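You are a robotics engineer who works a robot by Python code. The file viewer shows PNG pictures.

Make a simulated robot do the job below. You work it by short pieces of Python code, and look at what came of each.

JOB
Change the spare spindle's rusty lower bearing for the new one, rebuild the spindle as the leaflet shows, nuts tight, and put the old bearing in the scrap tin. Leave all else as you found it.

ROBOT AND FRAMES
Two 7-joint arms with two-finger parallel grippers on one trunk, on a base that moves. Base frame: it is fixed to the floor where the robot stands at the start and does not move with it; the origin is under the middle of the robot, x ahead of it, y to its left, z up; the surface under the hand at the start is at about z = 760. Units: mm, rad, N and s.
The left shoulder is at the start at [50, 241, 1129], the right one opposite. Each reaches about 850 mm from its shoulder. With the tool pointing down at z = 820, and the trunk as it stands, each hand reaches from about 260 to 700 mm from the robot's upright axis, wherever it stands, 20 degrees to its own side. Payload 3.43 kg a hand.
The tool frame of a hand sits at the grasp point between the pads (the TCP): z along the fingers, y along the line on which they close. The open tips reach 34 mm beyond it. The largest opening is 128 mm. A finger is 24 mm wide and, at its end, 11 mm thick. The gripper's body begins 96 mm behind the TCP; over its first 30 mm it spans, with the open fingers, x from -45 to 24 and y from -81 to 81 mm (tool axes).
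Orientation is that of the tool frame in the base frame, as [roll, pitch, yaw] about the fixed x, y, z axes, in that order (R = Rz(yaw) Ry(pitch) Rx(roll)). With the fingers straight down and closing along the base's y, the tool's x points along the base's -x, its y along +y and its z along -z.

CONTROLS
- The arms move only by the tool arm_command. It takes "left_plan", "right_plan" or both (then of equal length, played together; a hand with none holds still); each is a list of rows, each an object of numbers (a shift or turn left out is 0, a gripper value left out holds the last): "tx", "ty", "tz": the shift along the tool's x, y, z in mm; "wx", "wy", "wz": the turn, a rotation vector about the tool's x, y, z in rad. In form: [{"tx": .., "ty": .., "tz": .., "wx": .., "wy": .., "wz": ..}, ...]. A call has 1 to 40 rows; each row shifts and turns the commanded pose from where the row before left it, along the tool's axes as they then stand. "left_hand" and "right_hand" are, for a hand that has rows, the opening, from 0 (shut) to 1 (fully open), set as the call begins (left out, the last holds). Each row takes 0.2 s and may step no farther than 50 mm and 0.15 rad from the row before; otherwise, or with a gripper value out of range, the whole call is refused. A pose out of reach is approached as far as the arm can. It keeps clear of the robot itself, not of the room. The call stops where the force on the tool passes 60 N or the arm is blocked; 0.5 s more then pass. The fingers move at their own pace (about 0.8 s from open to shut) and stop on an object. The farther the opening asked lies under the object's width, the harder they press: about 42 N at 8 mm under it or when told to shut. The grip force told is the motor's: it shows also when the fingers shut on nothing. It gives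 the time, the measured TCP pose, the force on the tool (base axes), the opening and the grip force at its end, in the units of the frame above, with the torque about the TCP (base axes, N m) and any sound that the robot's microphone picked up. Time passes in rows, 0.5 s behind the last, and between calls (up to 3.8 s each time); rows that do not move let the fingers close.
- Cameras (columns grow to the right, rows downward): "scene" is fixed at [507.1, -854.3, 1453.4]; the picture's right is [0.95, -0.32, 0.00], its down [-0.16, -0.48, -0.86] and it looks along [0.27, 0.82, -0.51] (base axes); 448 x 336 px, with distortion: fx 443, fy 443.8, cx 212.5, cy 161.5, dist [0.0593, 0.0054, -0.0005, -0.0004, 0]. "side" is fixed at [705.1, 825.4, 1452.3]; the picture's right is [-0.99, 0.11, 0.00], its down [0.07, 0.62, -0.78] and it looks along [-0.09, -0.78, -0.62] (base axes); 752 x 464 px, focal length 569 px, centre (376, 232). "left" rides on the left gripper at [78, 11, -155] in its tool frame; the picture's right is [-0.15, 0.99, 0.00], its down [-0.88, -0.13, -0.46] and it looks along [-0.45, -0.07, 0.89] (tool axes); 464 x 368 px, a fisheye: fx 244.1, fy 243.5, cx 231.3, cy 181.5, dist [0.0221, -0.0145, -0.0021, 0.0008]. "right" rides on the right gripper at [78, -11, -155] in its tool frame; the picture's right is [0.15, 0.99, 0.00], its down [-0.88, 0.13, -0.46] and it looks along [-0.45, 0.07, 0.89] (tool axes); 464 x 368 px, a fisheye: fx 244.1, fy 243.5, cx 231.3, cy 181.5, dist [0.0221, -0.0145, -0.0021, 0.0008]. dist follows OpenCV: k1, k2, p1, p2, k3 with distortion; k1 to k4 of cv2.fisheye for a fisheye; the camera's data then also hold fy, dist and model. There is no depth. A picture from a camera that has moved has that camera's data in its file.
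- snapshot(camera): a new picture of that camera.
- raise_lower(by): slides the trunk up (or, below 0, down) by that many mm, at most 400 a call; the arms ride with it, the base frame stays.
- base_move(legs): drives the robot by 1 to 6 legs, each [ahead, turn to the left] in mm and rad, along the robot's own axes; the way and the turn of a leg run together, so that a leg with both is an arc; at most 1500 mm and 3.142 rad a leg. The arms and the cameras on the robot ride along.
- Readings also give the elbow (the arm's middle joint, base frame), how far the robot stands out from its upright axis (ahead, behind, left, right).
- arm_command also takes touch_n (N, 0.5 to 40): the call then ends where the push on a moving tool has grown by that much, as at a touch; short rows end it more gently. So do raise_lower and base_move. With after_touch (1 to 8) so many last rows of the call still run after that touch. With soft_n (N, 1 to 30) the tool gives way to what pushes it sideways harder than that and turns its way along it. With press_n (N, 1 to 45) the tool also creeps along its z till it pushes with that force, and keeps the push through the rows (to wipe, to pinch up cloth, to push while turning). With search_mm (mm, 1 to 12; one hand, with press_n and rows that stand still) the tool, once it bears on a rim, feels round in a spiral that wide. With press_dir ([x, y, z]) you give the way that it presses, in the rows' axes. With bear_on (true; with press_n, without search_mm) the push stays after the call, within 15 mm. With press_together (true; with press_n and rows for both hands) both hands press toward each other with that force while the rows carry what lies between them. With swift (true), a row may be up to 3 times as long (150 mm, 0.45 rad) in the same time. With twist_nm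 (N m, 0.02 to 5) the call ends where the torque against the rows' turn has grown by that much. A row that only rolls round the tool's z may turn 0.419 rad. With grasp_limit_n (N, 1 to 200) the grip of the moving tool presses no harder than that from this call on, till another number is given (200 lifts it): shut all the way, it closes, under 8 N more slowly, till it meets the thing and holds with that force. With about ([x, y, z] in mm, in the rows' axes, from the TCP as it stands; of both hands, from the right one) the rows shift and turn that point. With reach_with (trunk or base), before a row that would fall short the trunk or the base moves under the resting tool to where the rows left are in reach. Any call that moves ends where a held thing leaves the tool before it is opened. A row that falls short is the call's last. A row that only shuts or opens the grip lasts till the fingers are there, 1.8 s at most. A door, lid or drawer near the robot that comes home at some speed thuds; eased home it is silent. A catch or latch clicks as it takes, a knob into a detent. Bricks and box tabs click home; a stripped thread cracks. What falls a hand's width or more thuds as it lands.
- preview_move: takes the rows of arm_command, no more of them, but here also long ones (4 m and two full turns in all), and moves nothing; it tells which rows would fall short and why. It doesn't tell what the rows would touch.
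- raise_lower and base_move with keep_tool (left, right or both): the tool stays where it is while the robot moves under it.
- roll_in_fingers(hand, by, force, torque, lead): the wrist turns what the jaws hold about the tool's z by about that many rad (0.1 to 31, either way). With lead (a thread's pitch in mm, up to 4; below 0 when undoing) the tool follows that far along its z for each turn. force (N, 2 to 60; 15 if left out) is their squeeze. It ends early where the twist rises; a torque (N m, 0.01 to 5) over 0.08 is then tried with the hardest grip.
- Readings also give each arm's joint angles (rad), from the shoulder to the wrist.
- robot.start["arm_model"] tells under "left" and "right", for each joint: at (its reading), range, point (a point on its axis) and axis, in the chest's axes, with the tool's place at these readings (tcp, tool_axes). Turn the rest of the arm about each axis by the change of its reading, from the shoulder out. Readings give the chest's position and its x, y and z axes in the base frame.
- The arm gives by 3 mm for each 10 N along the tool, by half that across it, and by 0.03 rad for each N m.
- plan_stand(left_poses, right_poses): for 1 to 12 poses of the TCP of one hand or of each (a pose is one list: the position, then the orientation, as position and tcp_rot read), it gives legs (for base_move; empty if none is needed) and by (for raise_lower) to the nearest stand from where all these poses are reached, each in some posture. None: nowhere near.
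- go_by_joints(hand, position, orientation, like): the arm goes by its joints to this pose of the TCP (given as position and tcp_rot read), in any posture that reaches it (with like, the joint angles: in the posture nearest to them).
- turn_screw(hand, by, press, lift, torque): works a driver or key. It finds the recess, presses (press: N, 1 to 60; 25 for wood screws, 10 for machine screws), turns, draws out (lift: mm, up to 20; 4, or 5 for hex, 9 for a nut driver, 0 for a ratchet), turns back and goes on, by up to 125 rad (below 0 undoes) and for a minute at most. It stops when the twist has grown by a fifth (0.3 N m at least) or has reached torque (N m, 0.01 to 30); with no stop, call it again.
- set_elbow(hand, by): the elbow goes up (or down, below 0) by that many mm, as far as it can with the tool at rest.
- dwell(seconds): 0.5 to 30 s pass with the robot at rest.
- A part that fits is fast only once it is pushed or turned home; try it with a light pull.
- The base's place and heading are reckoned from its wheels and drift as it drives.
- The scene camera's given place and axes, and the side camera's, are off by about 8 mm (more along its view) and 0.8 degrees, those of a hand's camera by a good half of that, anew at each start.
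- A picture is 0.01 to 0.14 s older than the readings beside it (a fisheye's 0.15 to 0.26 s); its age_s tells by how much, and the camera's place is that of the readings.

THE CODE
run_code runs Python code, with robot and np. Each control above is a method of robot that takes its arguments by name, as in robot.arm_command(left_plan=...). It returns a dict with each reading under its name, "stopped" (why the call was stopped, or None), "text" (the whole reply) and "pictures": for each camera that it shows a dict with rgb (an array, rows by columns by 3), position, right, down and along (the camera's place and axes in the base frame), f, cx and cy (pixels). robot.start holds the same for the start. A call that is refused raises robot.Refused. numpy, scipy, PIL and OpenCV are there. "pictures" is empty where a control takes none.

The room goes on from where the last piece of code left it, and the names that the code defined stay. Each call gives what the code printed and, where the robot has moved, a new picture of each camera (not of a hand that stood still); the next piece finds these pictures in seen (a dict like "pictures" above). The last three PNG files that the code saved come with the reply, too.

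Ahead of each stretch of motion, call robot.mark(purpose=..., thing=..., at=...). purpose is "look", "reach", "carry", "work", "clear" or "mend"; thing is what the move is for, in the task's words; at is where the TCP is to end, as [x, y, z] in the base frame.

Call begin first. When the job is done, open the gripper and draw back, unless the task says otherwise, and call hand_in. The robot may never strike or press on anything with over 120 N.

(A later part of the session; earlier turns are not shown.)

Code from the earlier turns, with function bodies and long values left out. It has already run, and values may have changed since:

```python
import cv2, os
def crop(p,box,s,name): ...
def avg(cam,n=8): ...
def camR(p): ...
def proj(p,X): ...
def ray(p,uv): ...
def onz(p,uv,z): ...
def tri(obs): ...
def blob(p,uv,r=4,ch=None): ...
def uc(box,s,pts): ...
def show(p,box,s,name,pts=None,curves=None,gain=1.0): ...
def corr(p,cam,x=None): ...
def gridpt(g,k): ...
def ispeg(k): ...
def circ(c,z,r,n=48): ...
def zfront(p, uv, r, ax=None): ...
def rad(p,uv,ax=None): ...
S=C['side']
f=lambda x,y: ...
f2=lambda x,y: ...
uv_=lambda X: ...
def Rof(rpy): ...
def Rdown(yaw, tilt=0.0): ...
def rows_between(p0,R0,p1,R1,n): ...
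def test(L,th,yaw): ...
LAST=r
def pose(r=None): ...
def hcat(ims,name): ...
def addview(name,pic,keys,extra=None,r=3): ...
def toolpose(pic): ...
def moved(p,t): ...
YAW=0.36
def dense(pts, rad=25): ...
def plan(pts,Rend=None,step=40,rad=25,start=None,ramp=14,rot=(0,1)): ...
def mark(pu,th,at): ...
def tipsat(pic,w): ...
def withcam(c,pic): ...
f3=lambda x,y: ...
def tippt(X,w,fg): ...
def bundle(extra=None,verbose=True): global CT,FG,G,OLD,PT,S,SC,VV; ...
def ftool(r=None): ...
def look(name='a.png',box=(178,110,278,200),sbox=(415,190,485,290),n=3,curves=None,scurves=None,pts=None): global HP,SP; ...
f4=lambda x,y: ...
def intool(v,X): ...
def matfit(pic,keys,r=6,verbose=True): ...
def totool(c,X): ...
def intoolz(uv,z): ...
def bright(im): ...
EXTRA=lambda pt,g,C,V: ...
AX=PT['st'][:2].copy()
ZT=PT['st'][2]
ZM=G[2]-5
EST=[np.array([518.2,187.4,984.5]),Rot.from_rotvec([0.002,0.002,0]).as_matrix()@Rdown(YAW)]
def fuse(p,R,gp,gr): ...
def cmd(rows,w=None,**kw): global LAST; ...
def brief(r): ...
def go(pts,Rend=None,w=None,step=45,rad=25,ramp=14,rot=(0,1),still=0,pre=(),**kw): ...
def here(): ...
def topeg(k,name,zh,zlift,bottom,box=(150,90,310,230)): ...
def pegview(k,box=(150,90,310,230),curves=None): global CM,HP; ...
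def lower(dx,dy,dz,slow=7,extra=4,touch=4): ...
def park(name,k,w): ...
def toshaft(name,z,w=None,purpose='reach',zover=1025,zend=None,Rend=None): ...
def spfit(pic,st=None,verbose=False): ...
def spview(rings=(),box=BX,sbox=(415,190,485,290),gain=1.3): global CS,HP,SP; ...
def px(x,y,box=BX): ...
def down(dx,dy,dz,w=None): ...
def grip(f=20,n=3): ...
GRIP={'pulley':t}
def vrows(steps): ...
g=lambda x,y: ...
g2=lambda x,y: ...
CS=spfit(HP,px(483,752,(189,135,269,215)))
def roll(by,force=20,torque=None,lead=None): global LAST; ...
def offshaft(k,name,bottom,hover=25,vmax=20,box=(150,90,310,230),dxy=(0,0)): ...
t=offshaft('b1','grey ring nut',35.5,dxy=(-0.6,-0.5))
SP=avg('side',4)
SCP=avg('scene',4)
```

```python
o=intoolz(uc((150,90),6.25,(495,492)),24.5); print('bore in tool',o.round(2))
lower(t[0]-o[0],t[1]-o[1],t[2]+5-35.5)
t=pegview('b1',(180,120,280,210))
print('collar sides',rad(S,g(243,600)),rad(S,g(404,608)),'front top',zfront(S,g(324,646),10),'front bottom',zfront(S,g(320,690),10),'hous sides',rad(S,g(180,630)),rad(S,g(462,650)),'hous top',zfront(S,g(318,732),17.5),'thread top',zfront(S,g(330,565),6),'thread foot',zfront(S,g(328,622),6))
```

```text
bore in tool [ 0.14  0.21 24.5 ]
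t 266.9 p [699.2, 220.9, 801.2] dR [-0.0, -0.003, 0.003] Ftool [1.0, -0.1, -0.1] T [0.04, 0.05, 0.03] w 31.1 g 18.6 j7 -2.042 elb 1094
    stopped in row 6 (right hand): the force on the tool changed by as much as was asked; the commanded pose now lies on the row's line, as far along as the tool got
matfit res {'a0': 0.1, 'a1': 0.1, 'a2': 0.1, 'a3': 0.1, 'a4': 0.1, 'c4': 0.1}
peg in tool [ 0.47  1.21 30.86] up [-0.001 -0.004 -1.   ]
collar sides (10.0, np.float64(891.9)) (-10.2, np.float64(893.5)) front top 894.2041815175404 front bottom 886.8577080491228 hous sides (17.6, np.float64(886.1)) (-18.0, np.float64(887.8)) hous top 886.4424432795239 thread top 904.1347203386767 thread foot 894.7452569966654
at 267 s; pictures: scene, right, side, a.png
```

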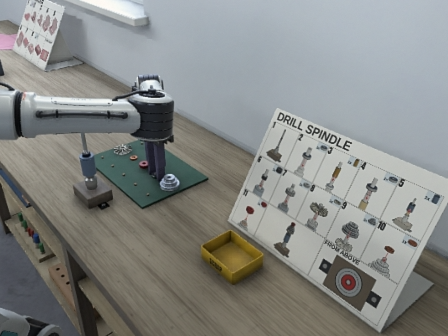

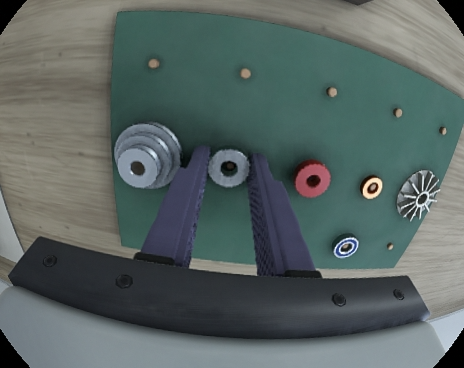

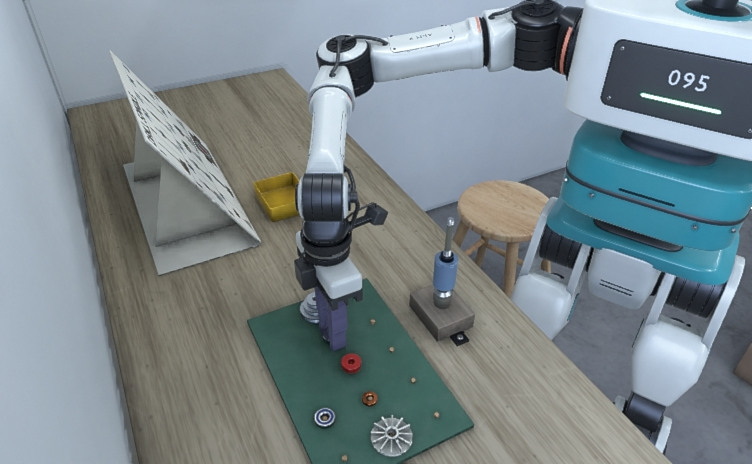

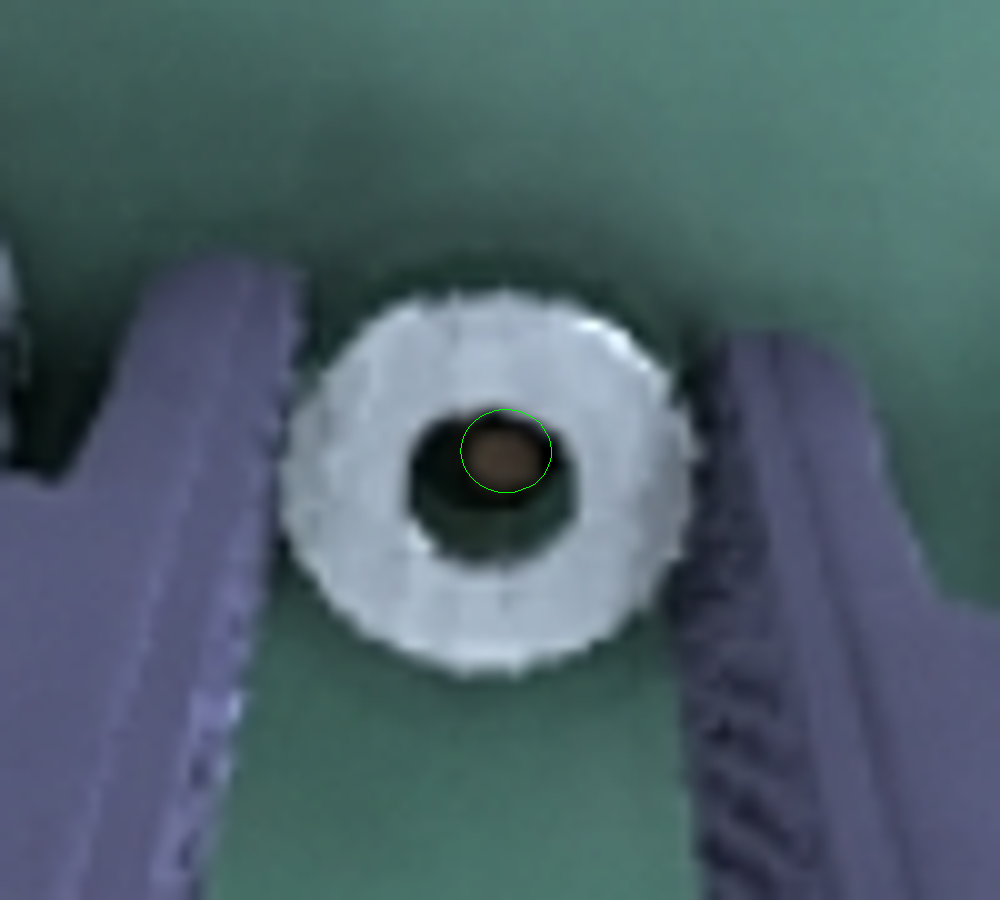

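```python
park('grey ring nut','b1',39)
toshaft('black collar',940,w=39,zend=923.3)
B2=(189,135,269,225)
t=spview([(894.5,10),(886.5,17.7)],box=B2,sbox=(415,200,485,300),gain=1.6)
def stdet(pic,u0,r=9):
    # centre of the bright end face of the shaft
    im=cv2.resize(pic['rgb'].astype(np.float32),None,fx=4,fy=4,interpolation=cv2.INTER_CUBIC); gch=im.mean(2)
    c=(np.array(u0)+0.5)*4-0.5; x,y=int(c[0]),int(c[1]); R=r*4+8; w=gch[y-R:y+R+1,x-R:x+R+1]
    ctr=np.median(w[R-6:R+7,R-6:R+7]); m=(w>ctr-22).astype(np.uint8); m=cv2.morphologyEx(m,cv2.MORPH_OPEN,cv2.getStructuringElement(cv2.MORPH_ELLIPSE,(21,21)))
    n,lab=cv2.connectedComponents(m); yy,xx=np.nonzero(lab==lab[R,R])
    print('end face px radius',round(np.sqrt(len(xx)/np.pi)/4,1))
    return (np.array([xx.mean()+x-R,yy.mean()+y-R])+0.5)/4-0.5
u=stdet(HP,proj(CS,PT['st'])[0]); print(u,proj(CS,PT['st'])[0]); CS=spfit(HP,u)
```

```text
t 267.6 p [699.9, 222.1, 802.4] dR [-0.0, -0.003, 0.003] Ftool [0.7, -0.6, 0.1] T [0.01, 0.01, -0.0] w 39.2 g 0.1 j7 -2.042 elb 1091
t 270.7 p [517.6, 189.3, 939.2] dR [-0.0, -0.001, 0.006] Ftool [0.6, -0.3, -0.2] T [0.01, -0.01, -0.0] w 39.2 g 0.1 j7 -1.408 elb 1143
spfit n 5 res [0.2, 0.0, 0.1, 0.0, 0.1] shaft top in tool [  0.1   -1.17 -22.86] up [ 0.001 -0.003 -1.   ]
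end face px radius 6.1
[225.04829094 201.91434817] [225.54710588 201.56577535]
spfit n 6 res [0.2, 0.0, 0.2, 0.1, 0.1, 0.0] shaft top in tool [ -0.1   -1.43 -22.97] up [-0.    -0.004 -1.   ]
at 271 s; pictures: scene, right, side, a.png
```

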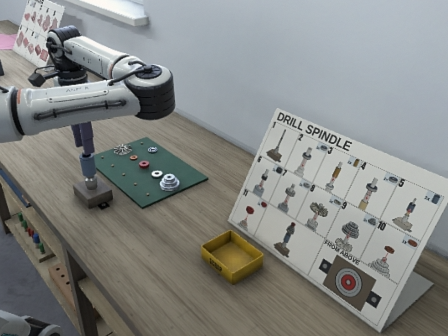

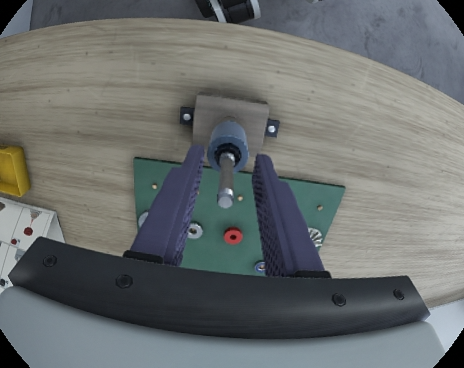

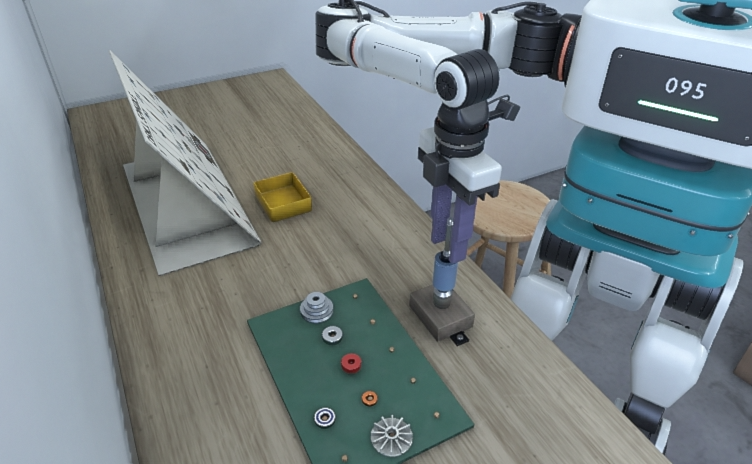

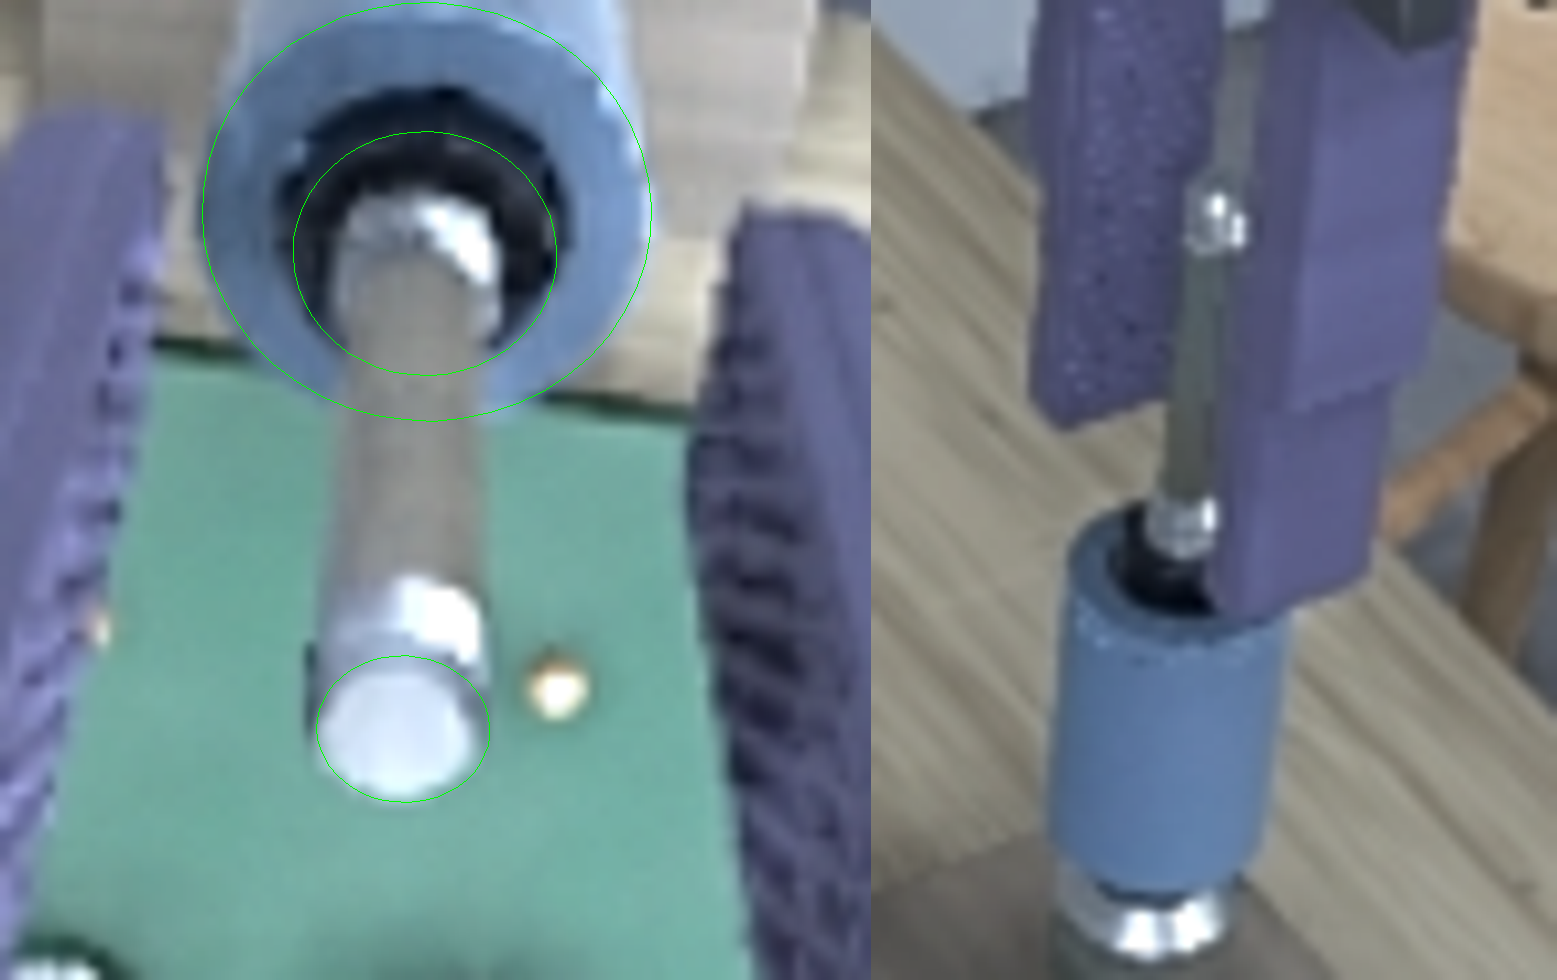

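```python
t=totool(CS,[*AX,890]); st=totool(CS,PT['st']); print(t)
down(t[0],t[1]*0.85,st[2]+39.0,w=30); grip(20,4)
t=spview([(894.5,10),(886.5,17.7)],box=(189,140,269,235),sbox=(415,200,485,300),gain=1.6); GRIP['collar']=t
```

```text
[-0.06835499 -1.14734224 49.28649067]
t 271.6 p [519.0, 189.1, 923.0] dR [-0.004, -0.002, 0.002] Ftool [-0.3, -0.3, 1.0] T [-0.02, 0.02, -0.0] w 31.4 g 0.0 j7 -1.414 elb 1133
t 273.4 p [519.0, 189.2, 923.1] dR [-0.005, -0.002, 0.002] Ftool [0.2, 0.2, -0.4] T [0.01, 0.01, -0.01] w 19.2 g 20.0 j7 -1.414 elb 1133
spfit n 5 res [0.2, 0.1, 0.1, 0.1, 0.2] shaft top in tool [  1.3   -0.47 -39.76] up [ 0.001 -0.003 -1.   ]
at 273 s; pictures: scene, right, side, a.png
```

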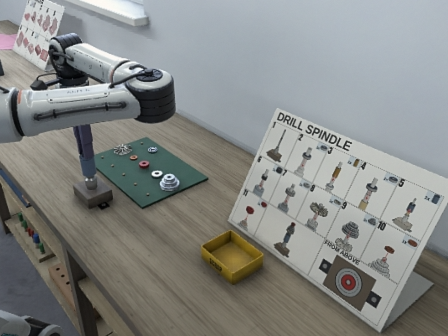

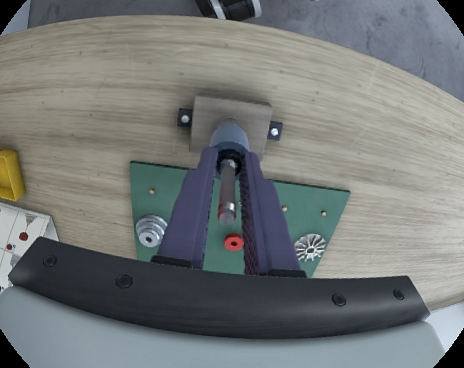

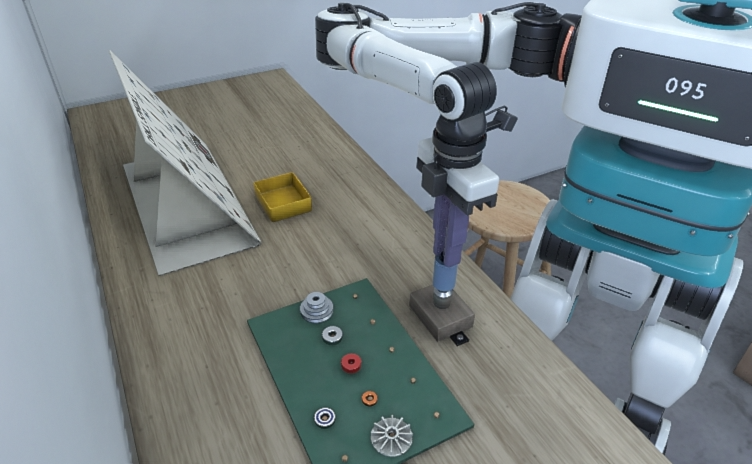

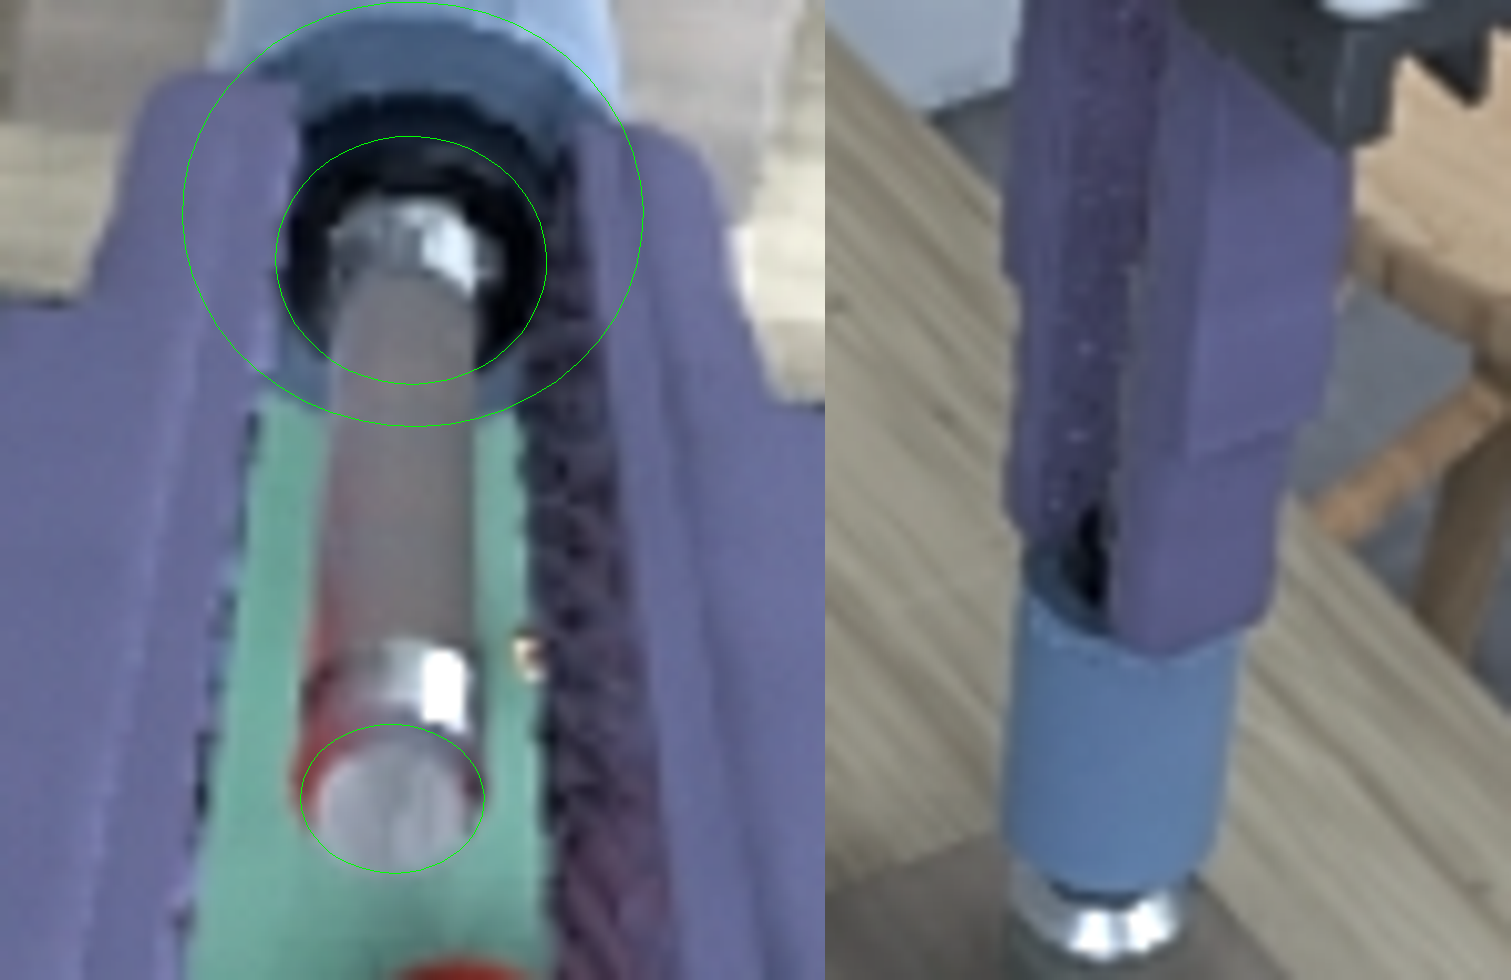

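```python
t=offshaft('a1','black collar',44,hover=22,box=(170,110,290,210),dxy=(-0.5,-0.2))
SP=avg('side',4); SCP=avg('scene',4)
hcat([show(SP,(415,205,480,315),9,None,gain=1.3),show(SP,(345,270,405,340),14,None,gain=1.3)],'b.png')
```

```text
t 276.8 p [634.2, 194.5, 830.4] dR [-0.005, -0.002, 0.002] Ftool [-0.1, 0.5, 0.2] T [0.01, -0.02, 0.0] w 19.2 g 20.1 j7 -1.827 elb 1103
matfit res {'a0': 0.1, 'a2': 0.1, 'a3': 0.0, 'a4': 0.1, 'c4': 0.2}
peg in tool [ 0.68  3.32 63.79] up [-0.001 -0.003 -1.   ]
at 277 s; pictures: scene, right, side, a.png, b.png
```

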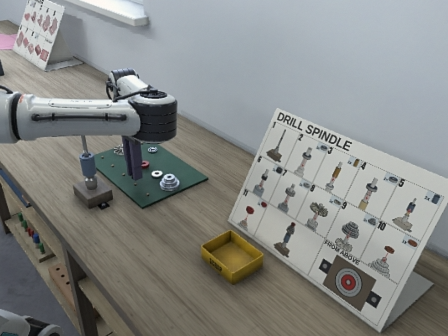

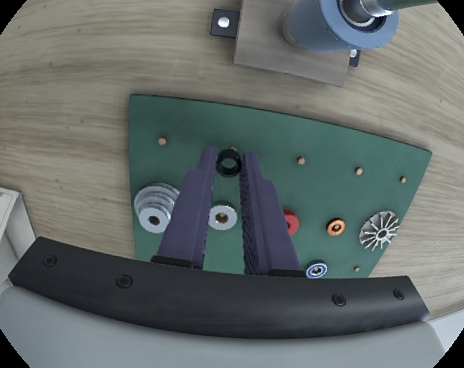

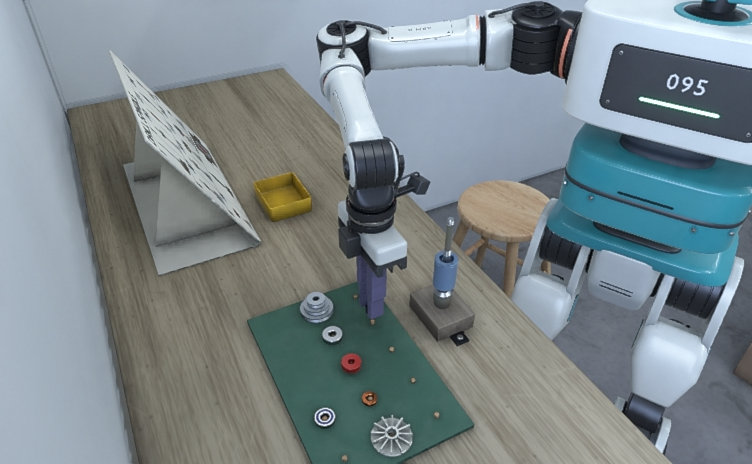

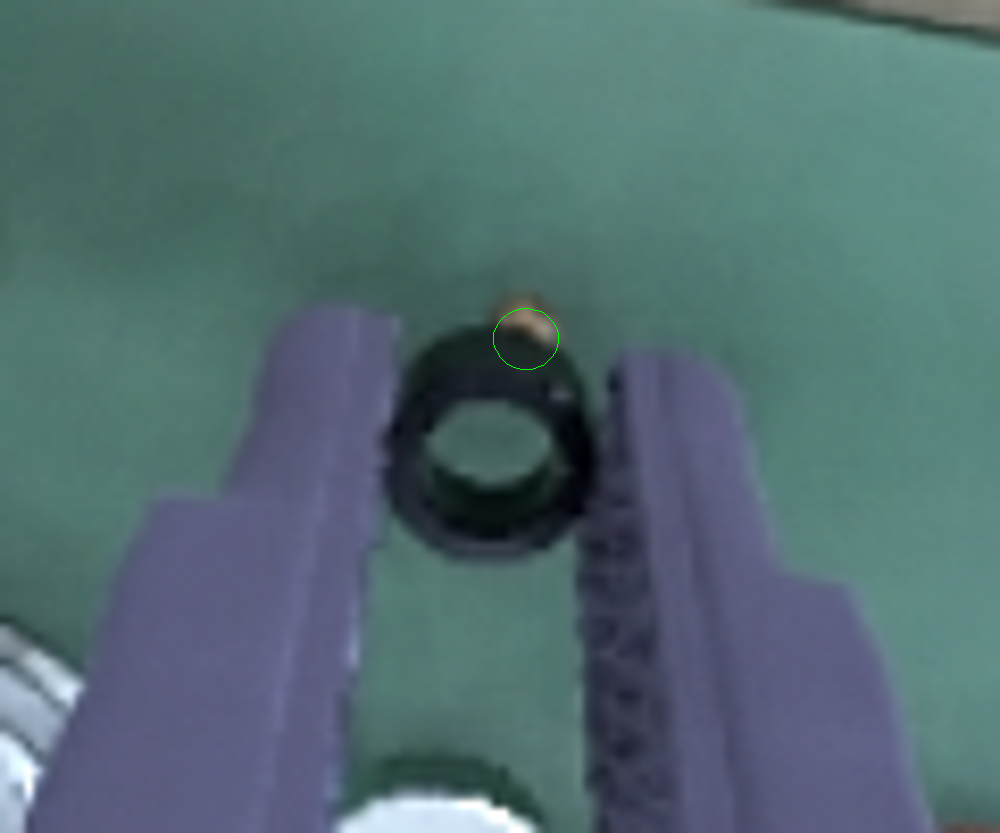

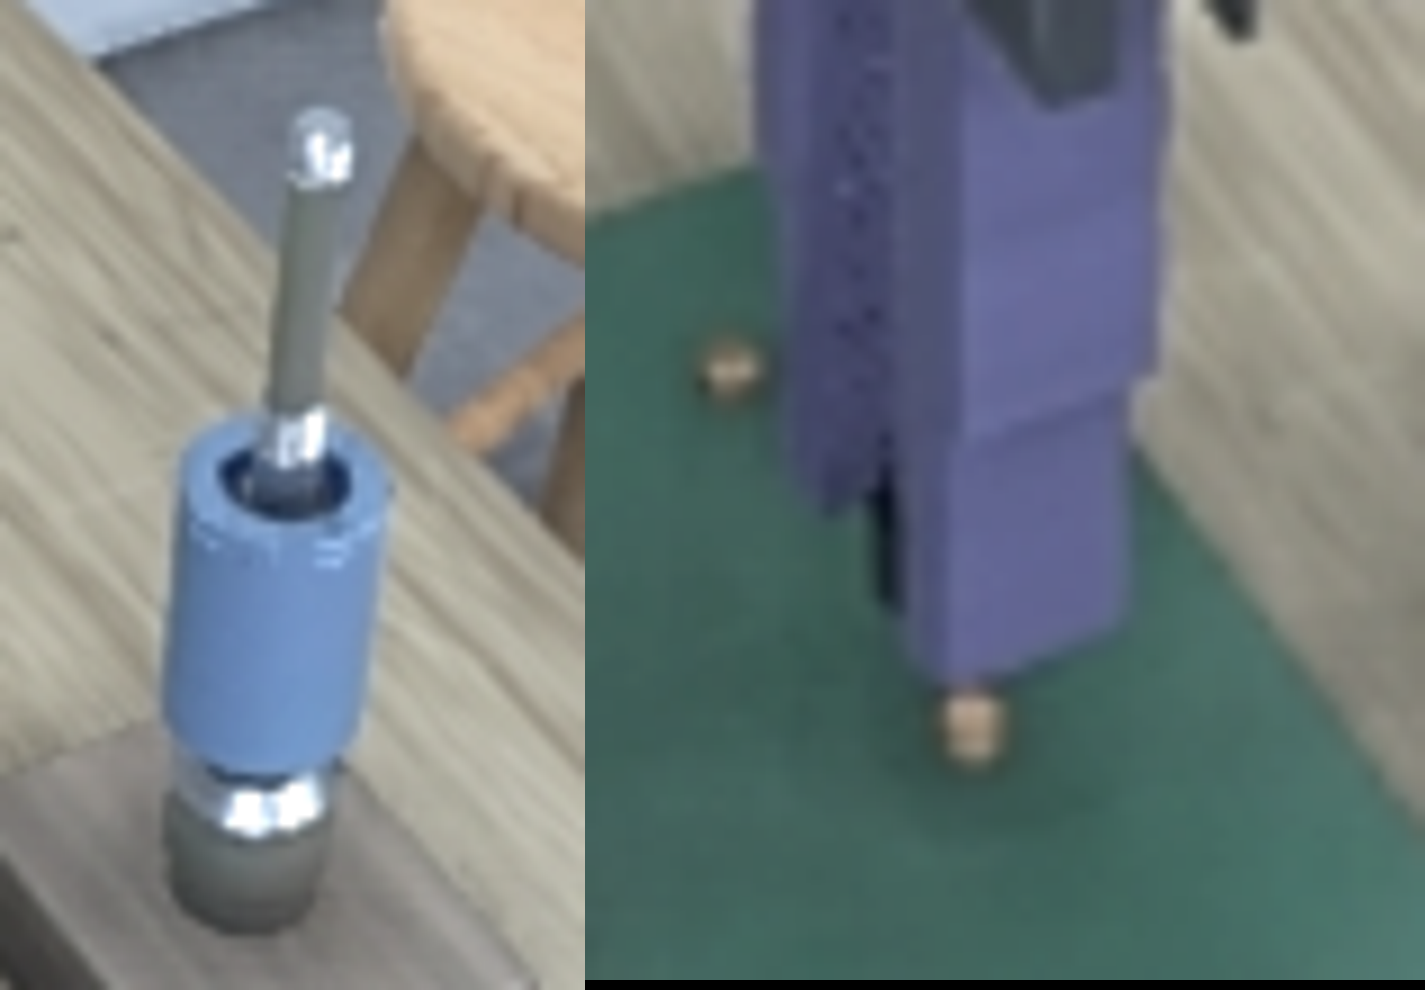

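```python
o=intoolz(uc((170,110),1000/120,(490,468)),28.5); print('bore in tool',o.round(2))
lower(t[0]-o[0],(t[1]-o[1])*0.85,t[2]+5-40.5)
t=pegview('a1',(190,130,270,200))
```

```text
bore in tool [ 0.44 -0.18 28.5 ]
t 278.9 p [631.6, 199.0, 807.5] dR [-0.005, -0.002, 0.002] Ftool [0.4, -0.5, 0.1] T [-0.0, 0.03, -0.03] w 19.2 g 20.4 j7 -1.819 elb 1094
    stopped in row 6 (right hand): the force on the tool changed by as much as was asked; the commanded pose now lies on the row's line, as far along as the tool got
matfit res {'a0': 0.0, 'a2': 0.0, 'a3': 0.1, 'a4': 0.1, 'c4': 17.7}
peg in tool [ 0.21 -1.44 35.55] up [-0.001 -0.004 -1.   ]
at 279 s; pictures: scene, right, side, a.png
```

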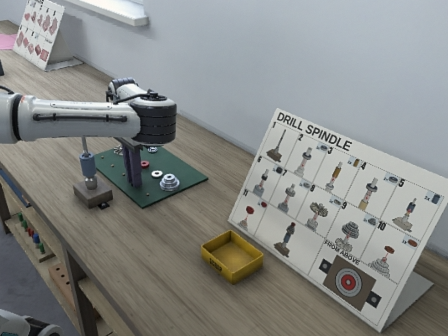

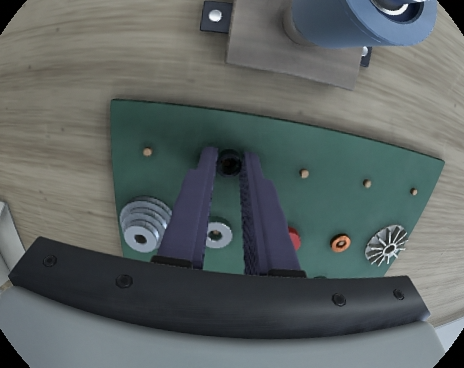

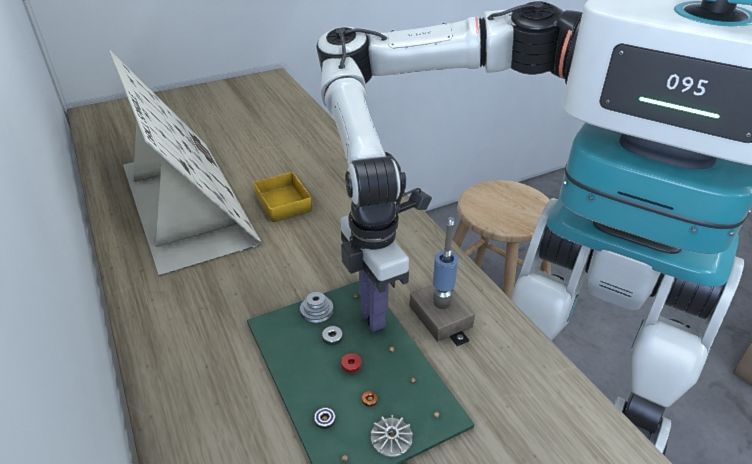

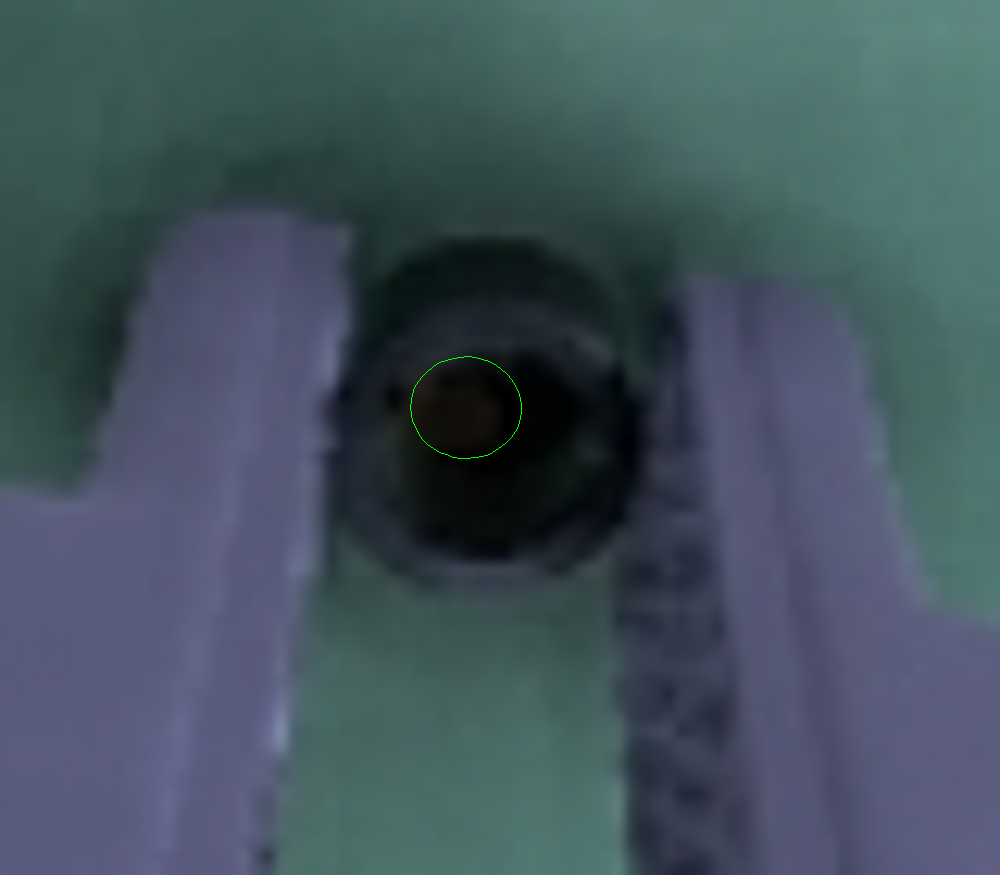

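```python
park('black collar','a1',30)
toshaft('blue housing',928,w=50,zend=901)
B3=(189,135,269,245)
def spview2(rings,box=B3,sbox=(410,200,485,320),gain=1.4,auto=True):
    global HP,SP,CS
    HP=avg('right',3); SP=avg('side',3); CS=spfit(HP)
    if auto:
        u0=proj(CS,PT['st'])[0]; u=stdet(HP,u0,11); print('st px off',(u-u0).round(1))
        if np.abs(u-u0).max()<3: CS=spfit(HP,u)
    cv=[proj(CS,circ(AX,ZT,4.3))]+[proj(CS,circ(AX,z,r_)) for z,r_ in rings]
    hcat([show(HP,box,980/(box[3]-box[1]),None,None,cv,gain=gain),show(SP,sbox,980/(sbox[3]-sbox[1]),None,None,None,gain=1.1)],'a.png')
    return totool(CS,PT['st'])
st=spview2([(886.5,17.7),(886.5,11)])
```

```text
t 279.7 p [632.2, 197.6, 806.5] dR [-0.003, 0.0, -0.0] Ftool [0.3, 0.7, -0.0] T [0.02, -0.02, -0.02] w 29.8 g 0.2 j7 -1.817 elb 1094
t 282.5 p [517.0, 189.3, 927.8] dR [-0.003, 0.001, 0.005] Ftool [-0.5, -0.6, -0.3] T [0.04, -0.02, -0.01] w 49.8 g 0.0 j7 -1.407 elb 1135
spfit n 4 res [0.2, 0.2, 0.1, 0.1] shaft top in tool [  0.15  -0.37 -30.91] up [-0.001 -0.004 -1.   ]
end face px radius 6.3
st px off [-0.5 -0. ]
spfit n 5 res [0.2, 0.2, 0.1, 0.1, 0.0] shaft top in tool [  0.12  -0.63 -30.88] up [-0.001 -0.005 -1.   ]
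at 282 s; pictures: scene, right, side, a.png
```

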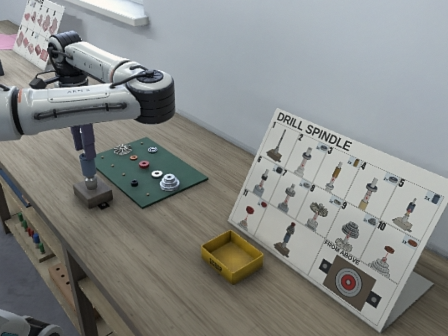

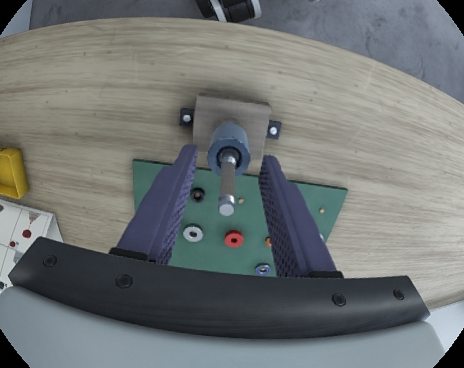

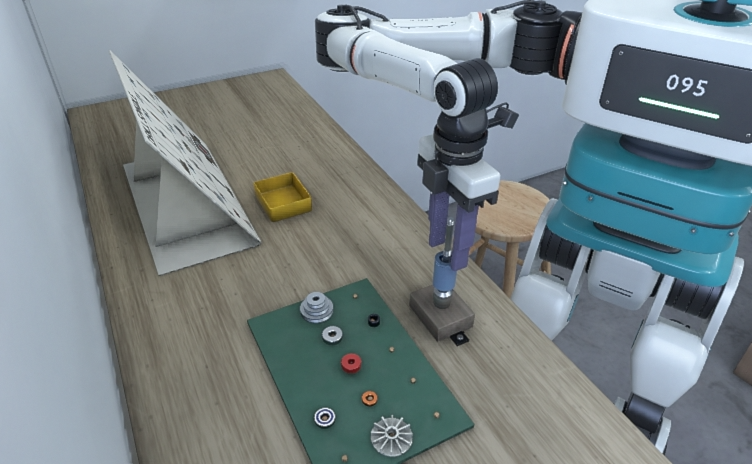

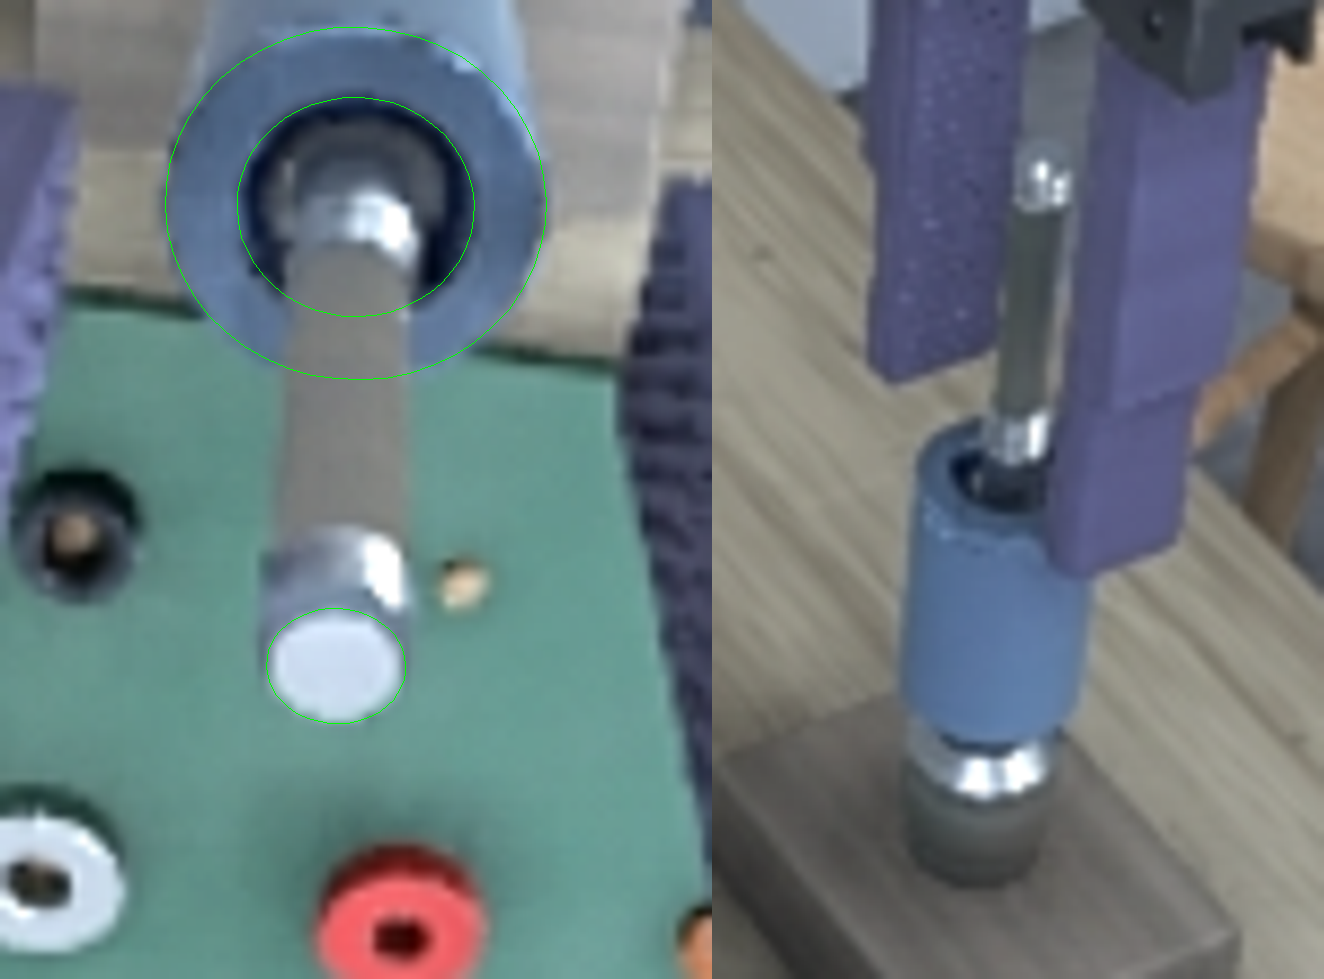

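```python
t=totool(CS,[*AX,875]); print(t)
down(t[0]*.6,t[1]*.6,st[2]+61,w=44); grip(25,4)
st=spview2([(886.5,17.7),(886.5,11)],box=(184,135,274,265)); GRIP['housing']=st
```

```text
[ 0.19568692 -0.17535453 56.37606229]
t 283.5 p [517.4, 187.6, 897.8] dR [0.002, -0.004, 0.001] Ftool [0.5, -0.4, -0.4] T [0.02, 0.02, -0.02] w 43.6 g 0.0 j7 -1.405 elb 1121
t 284.9 p [517.3, 187.7, 898.0] dR [0.004, -0.004, 0.001] Ftool [-1.0, -0.2, -2.7] T [0.02, -0.0, 0.01] w 35.8 g 25.4 j7 -1.405 elb 1121
spfit n 5 res [0.2, 0.3, 0.1, 0.2, 0.2] shaft top in tool [ -1.69   0.95 -64.59] up [-0.004  0.004 -1.   ]
end face px radius 14.4
st px off [-0.   0.5]
spfit n 6 res [0.2, 0.3, 0.1, 0.2, 0.2, 0.0] shaft top in tool [ -1.82   0.96 -64.78] up [-0.005  0.004 -1.   ]
at 285 s; pictures: scene, right, side, a.png
```

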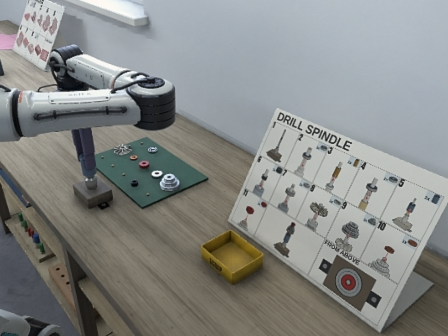

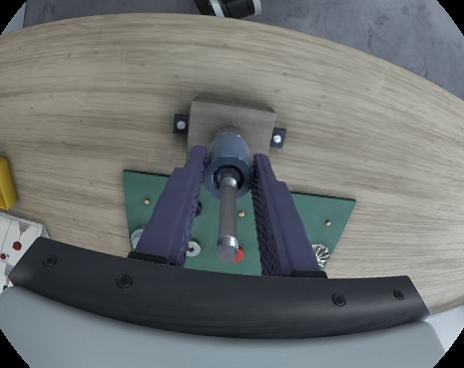

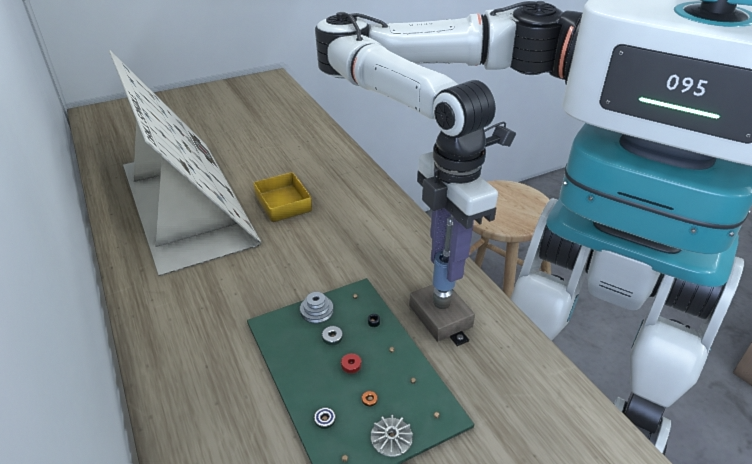

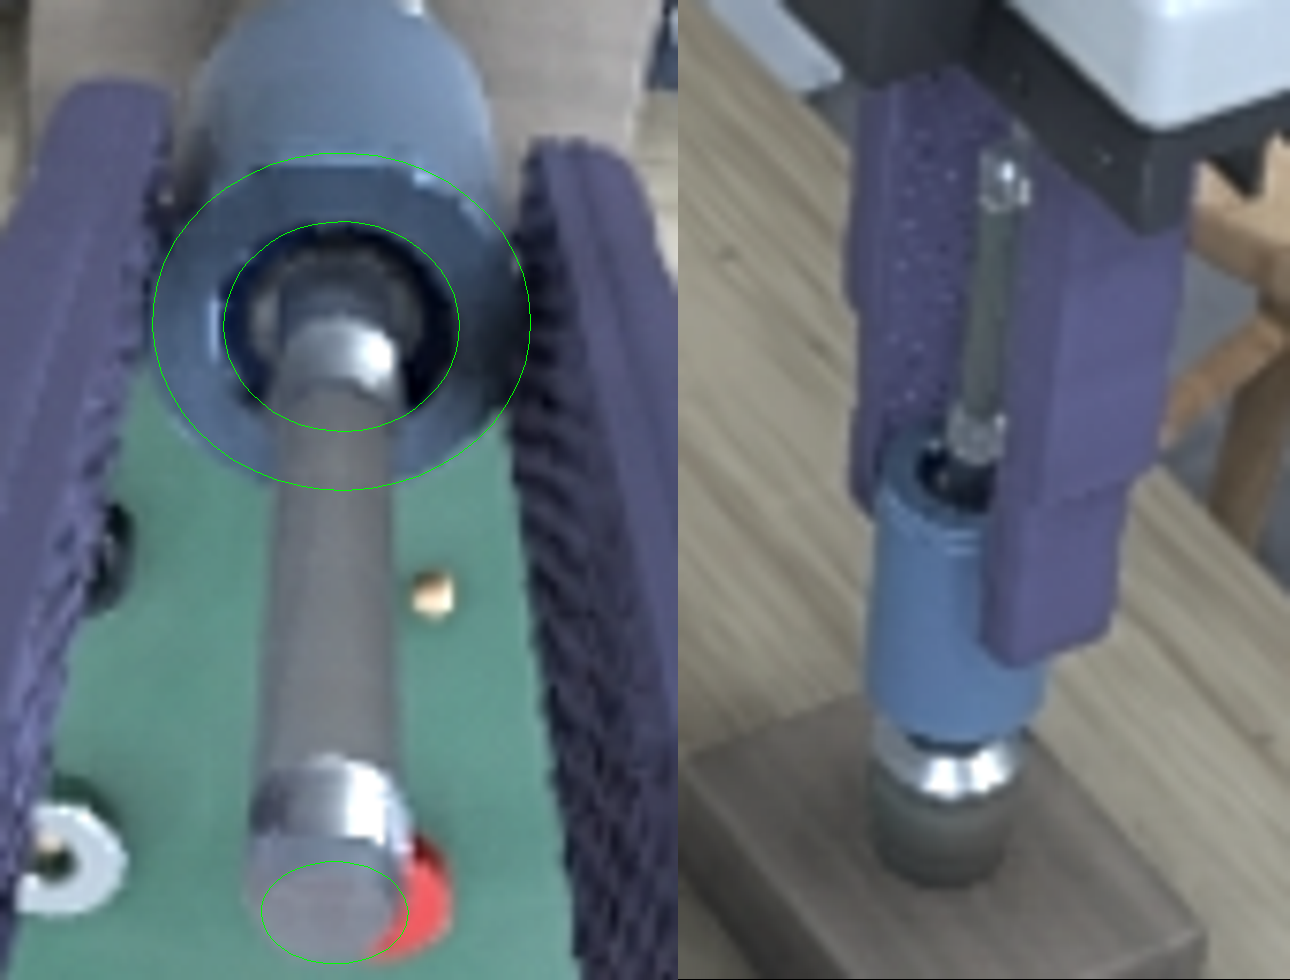

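```python
mark('carry','blue housing',[*gridpt(G,'a0')[:2],ZM+64.7])
cmd(vrows([3,5,10,10,10,10,10]),touch_n=8)
look(box=(184,110,274,220),sbox=(410,200,485,320))
```

```text
t 287.8 p [518.4, 188.8, 955.3] dR [0.004, -0.004, 0.001] Ftool [-0.4, -0.5, 2.2] T [-0.04, 0.0, 0.01] w 35.8 g 24.8 j7 -1.4 elb 1145
cam pose [517.5 188.5 957. ]
at 288 s; pictures: scene, right, side, a.png
```

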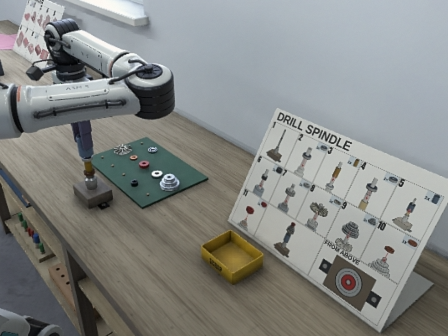

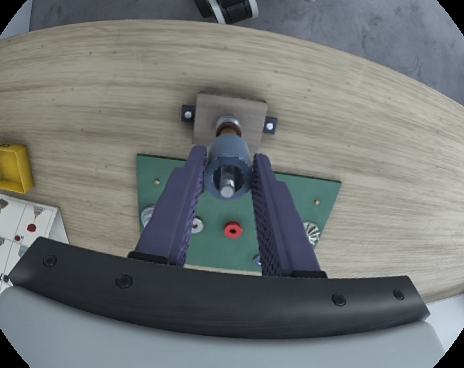

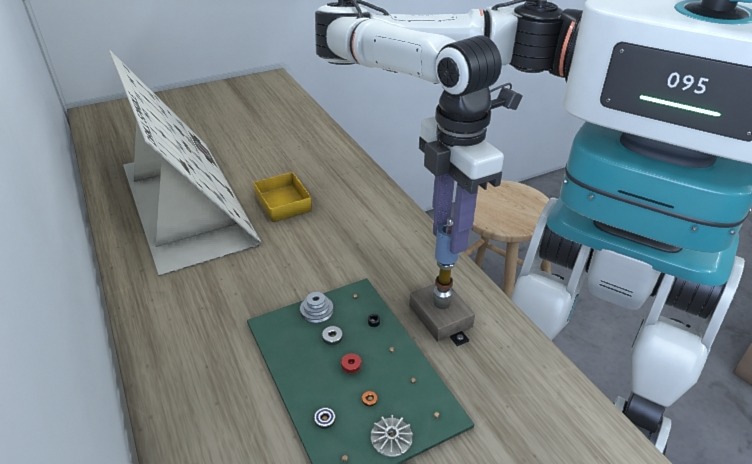

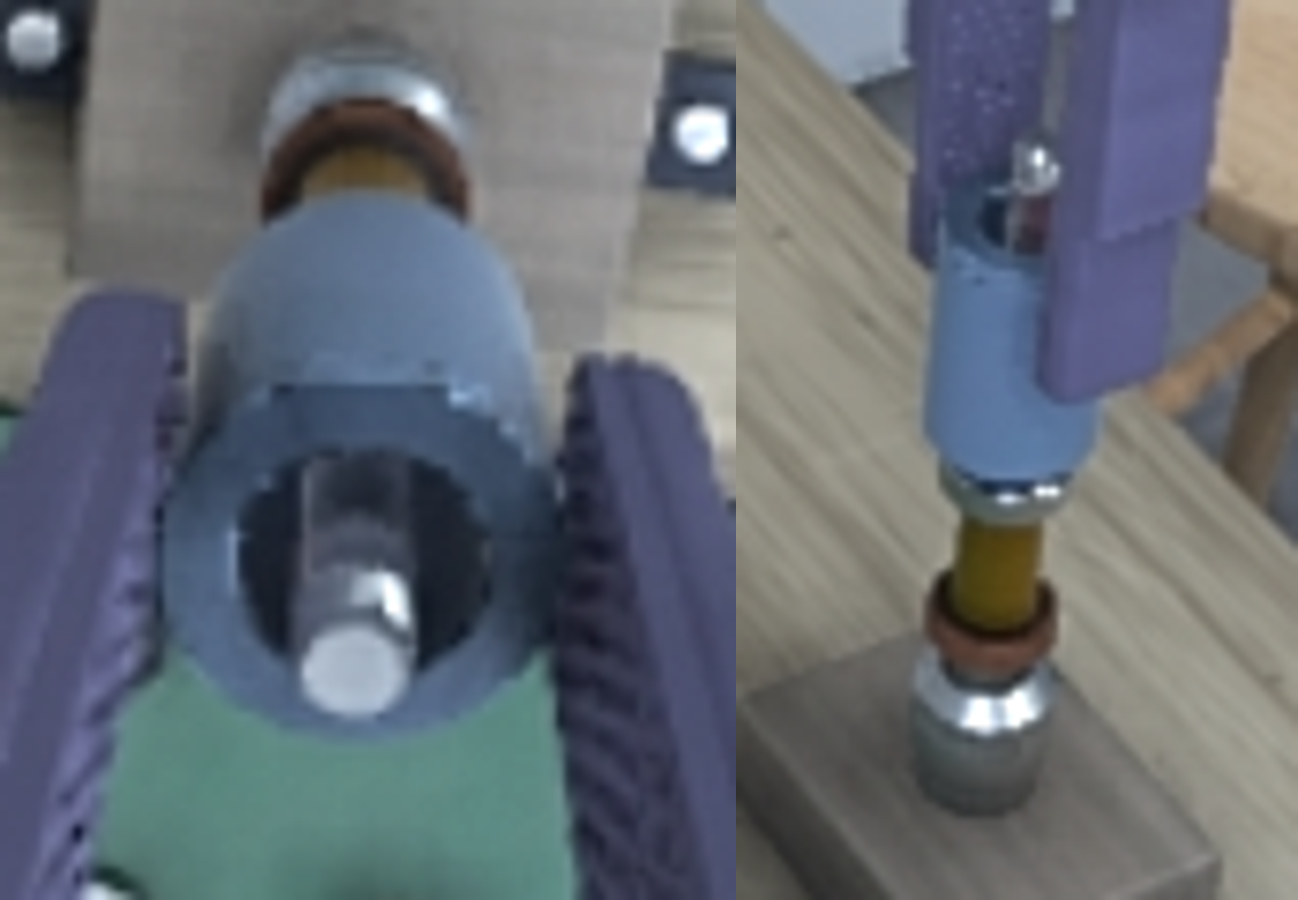

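```python
t=offshaft('a0','blue housing',65,hover=20,vmax=28,box=(160,90,300,220))
SP=avg('side',6); SCP=avg('scene',6)
hcat([show(SP,(420,205,480,315),9,None,gain=1.2),show(SP,(428,250,464,305),18,None,gain=1.2),show(SCP,(75,148,105,188),24,None,gain=1.3)],'b.png')
```

```text
t 291.3 p [655.6, 134.5, 848.1] dR [0.003, 0.003, -0.004] Ftool [0.1, -0.2, 0.9] T [-0.0, 0.01, -0.03] w 35.8 g 24.9 j7 -1.948 elb 1113
matfit res {'a2': 0.1, 'a3': 0.2, 'a4': 0.1, 'c4': 0.1}
peg in tool [-1.54  0.64 77.46] up [ 0.004  0.004 -1.   ]
at 291 s; pictures: scene, right, side, a.png, b.png
```

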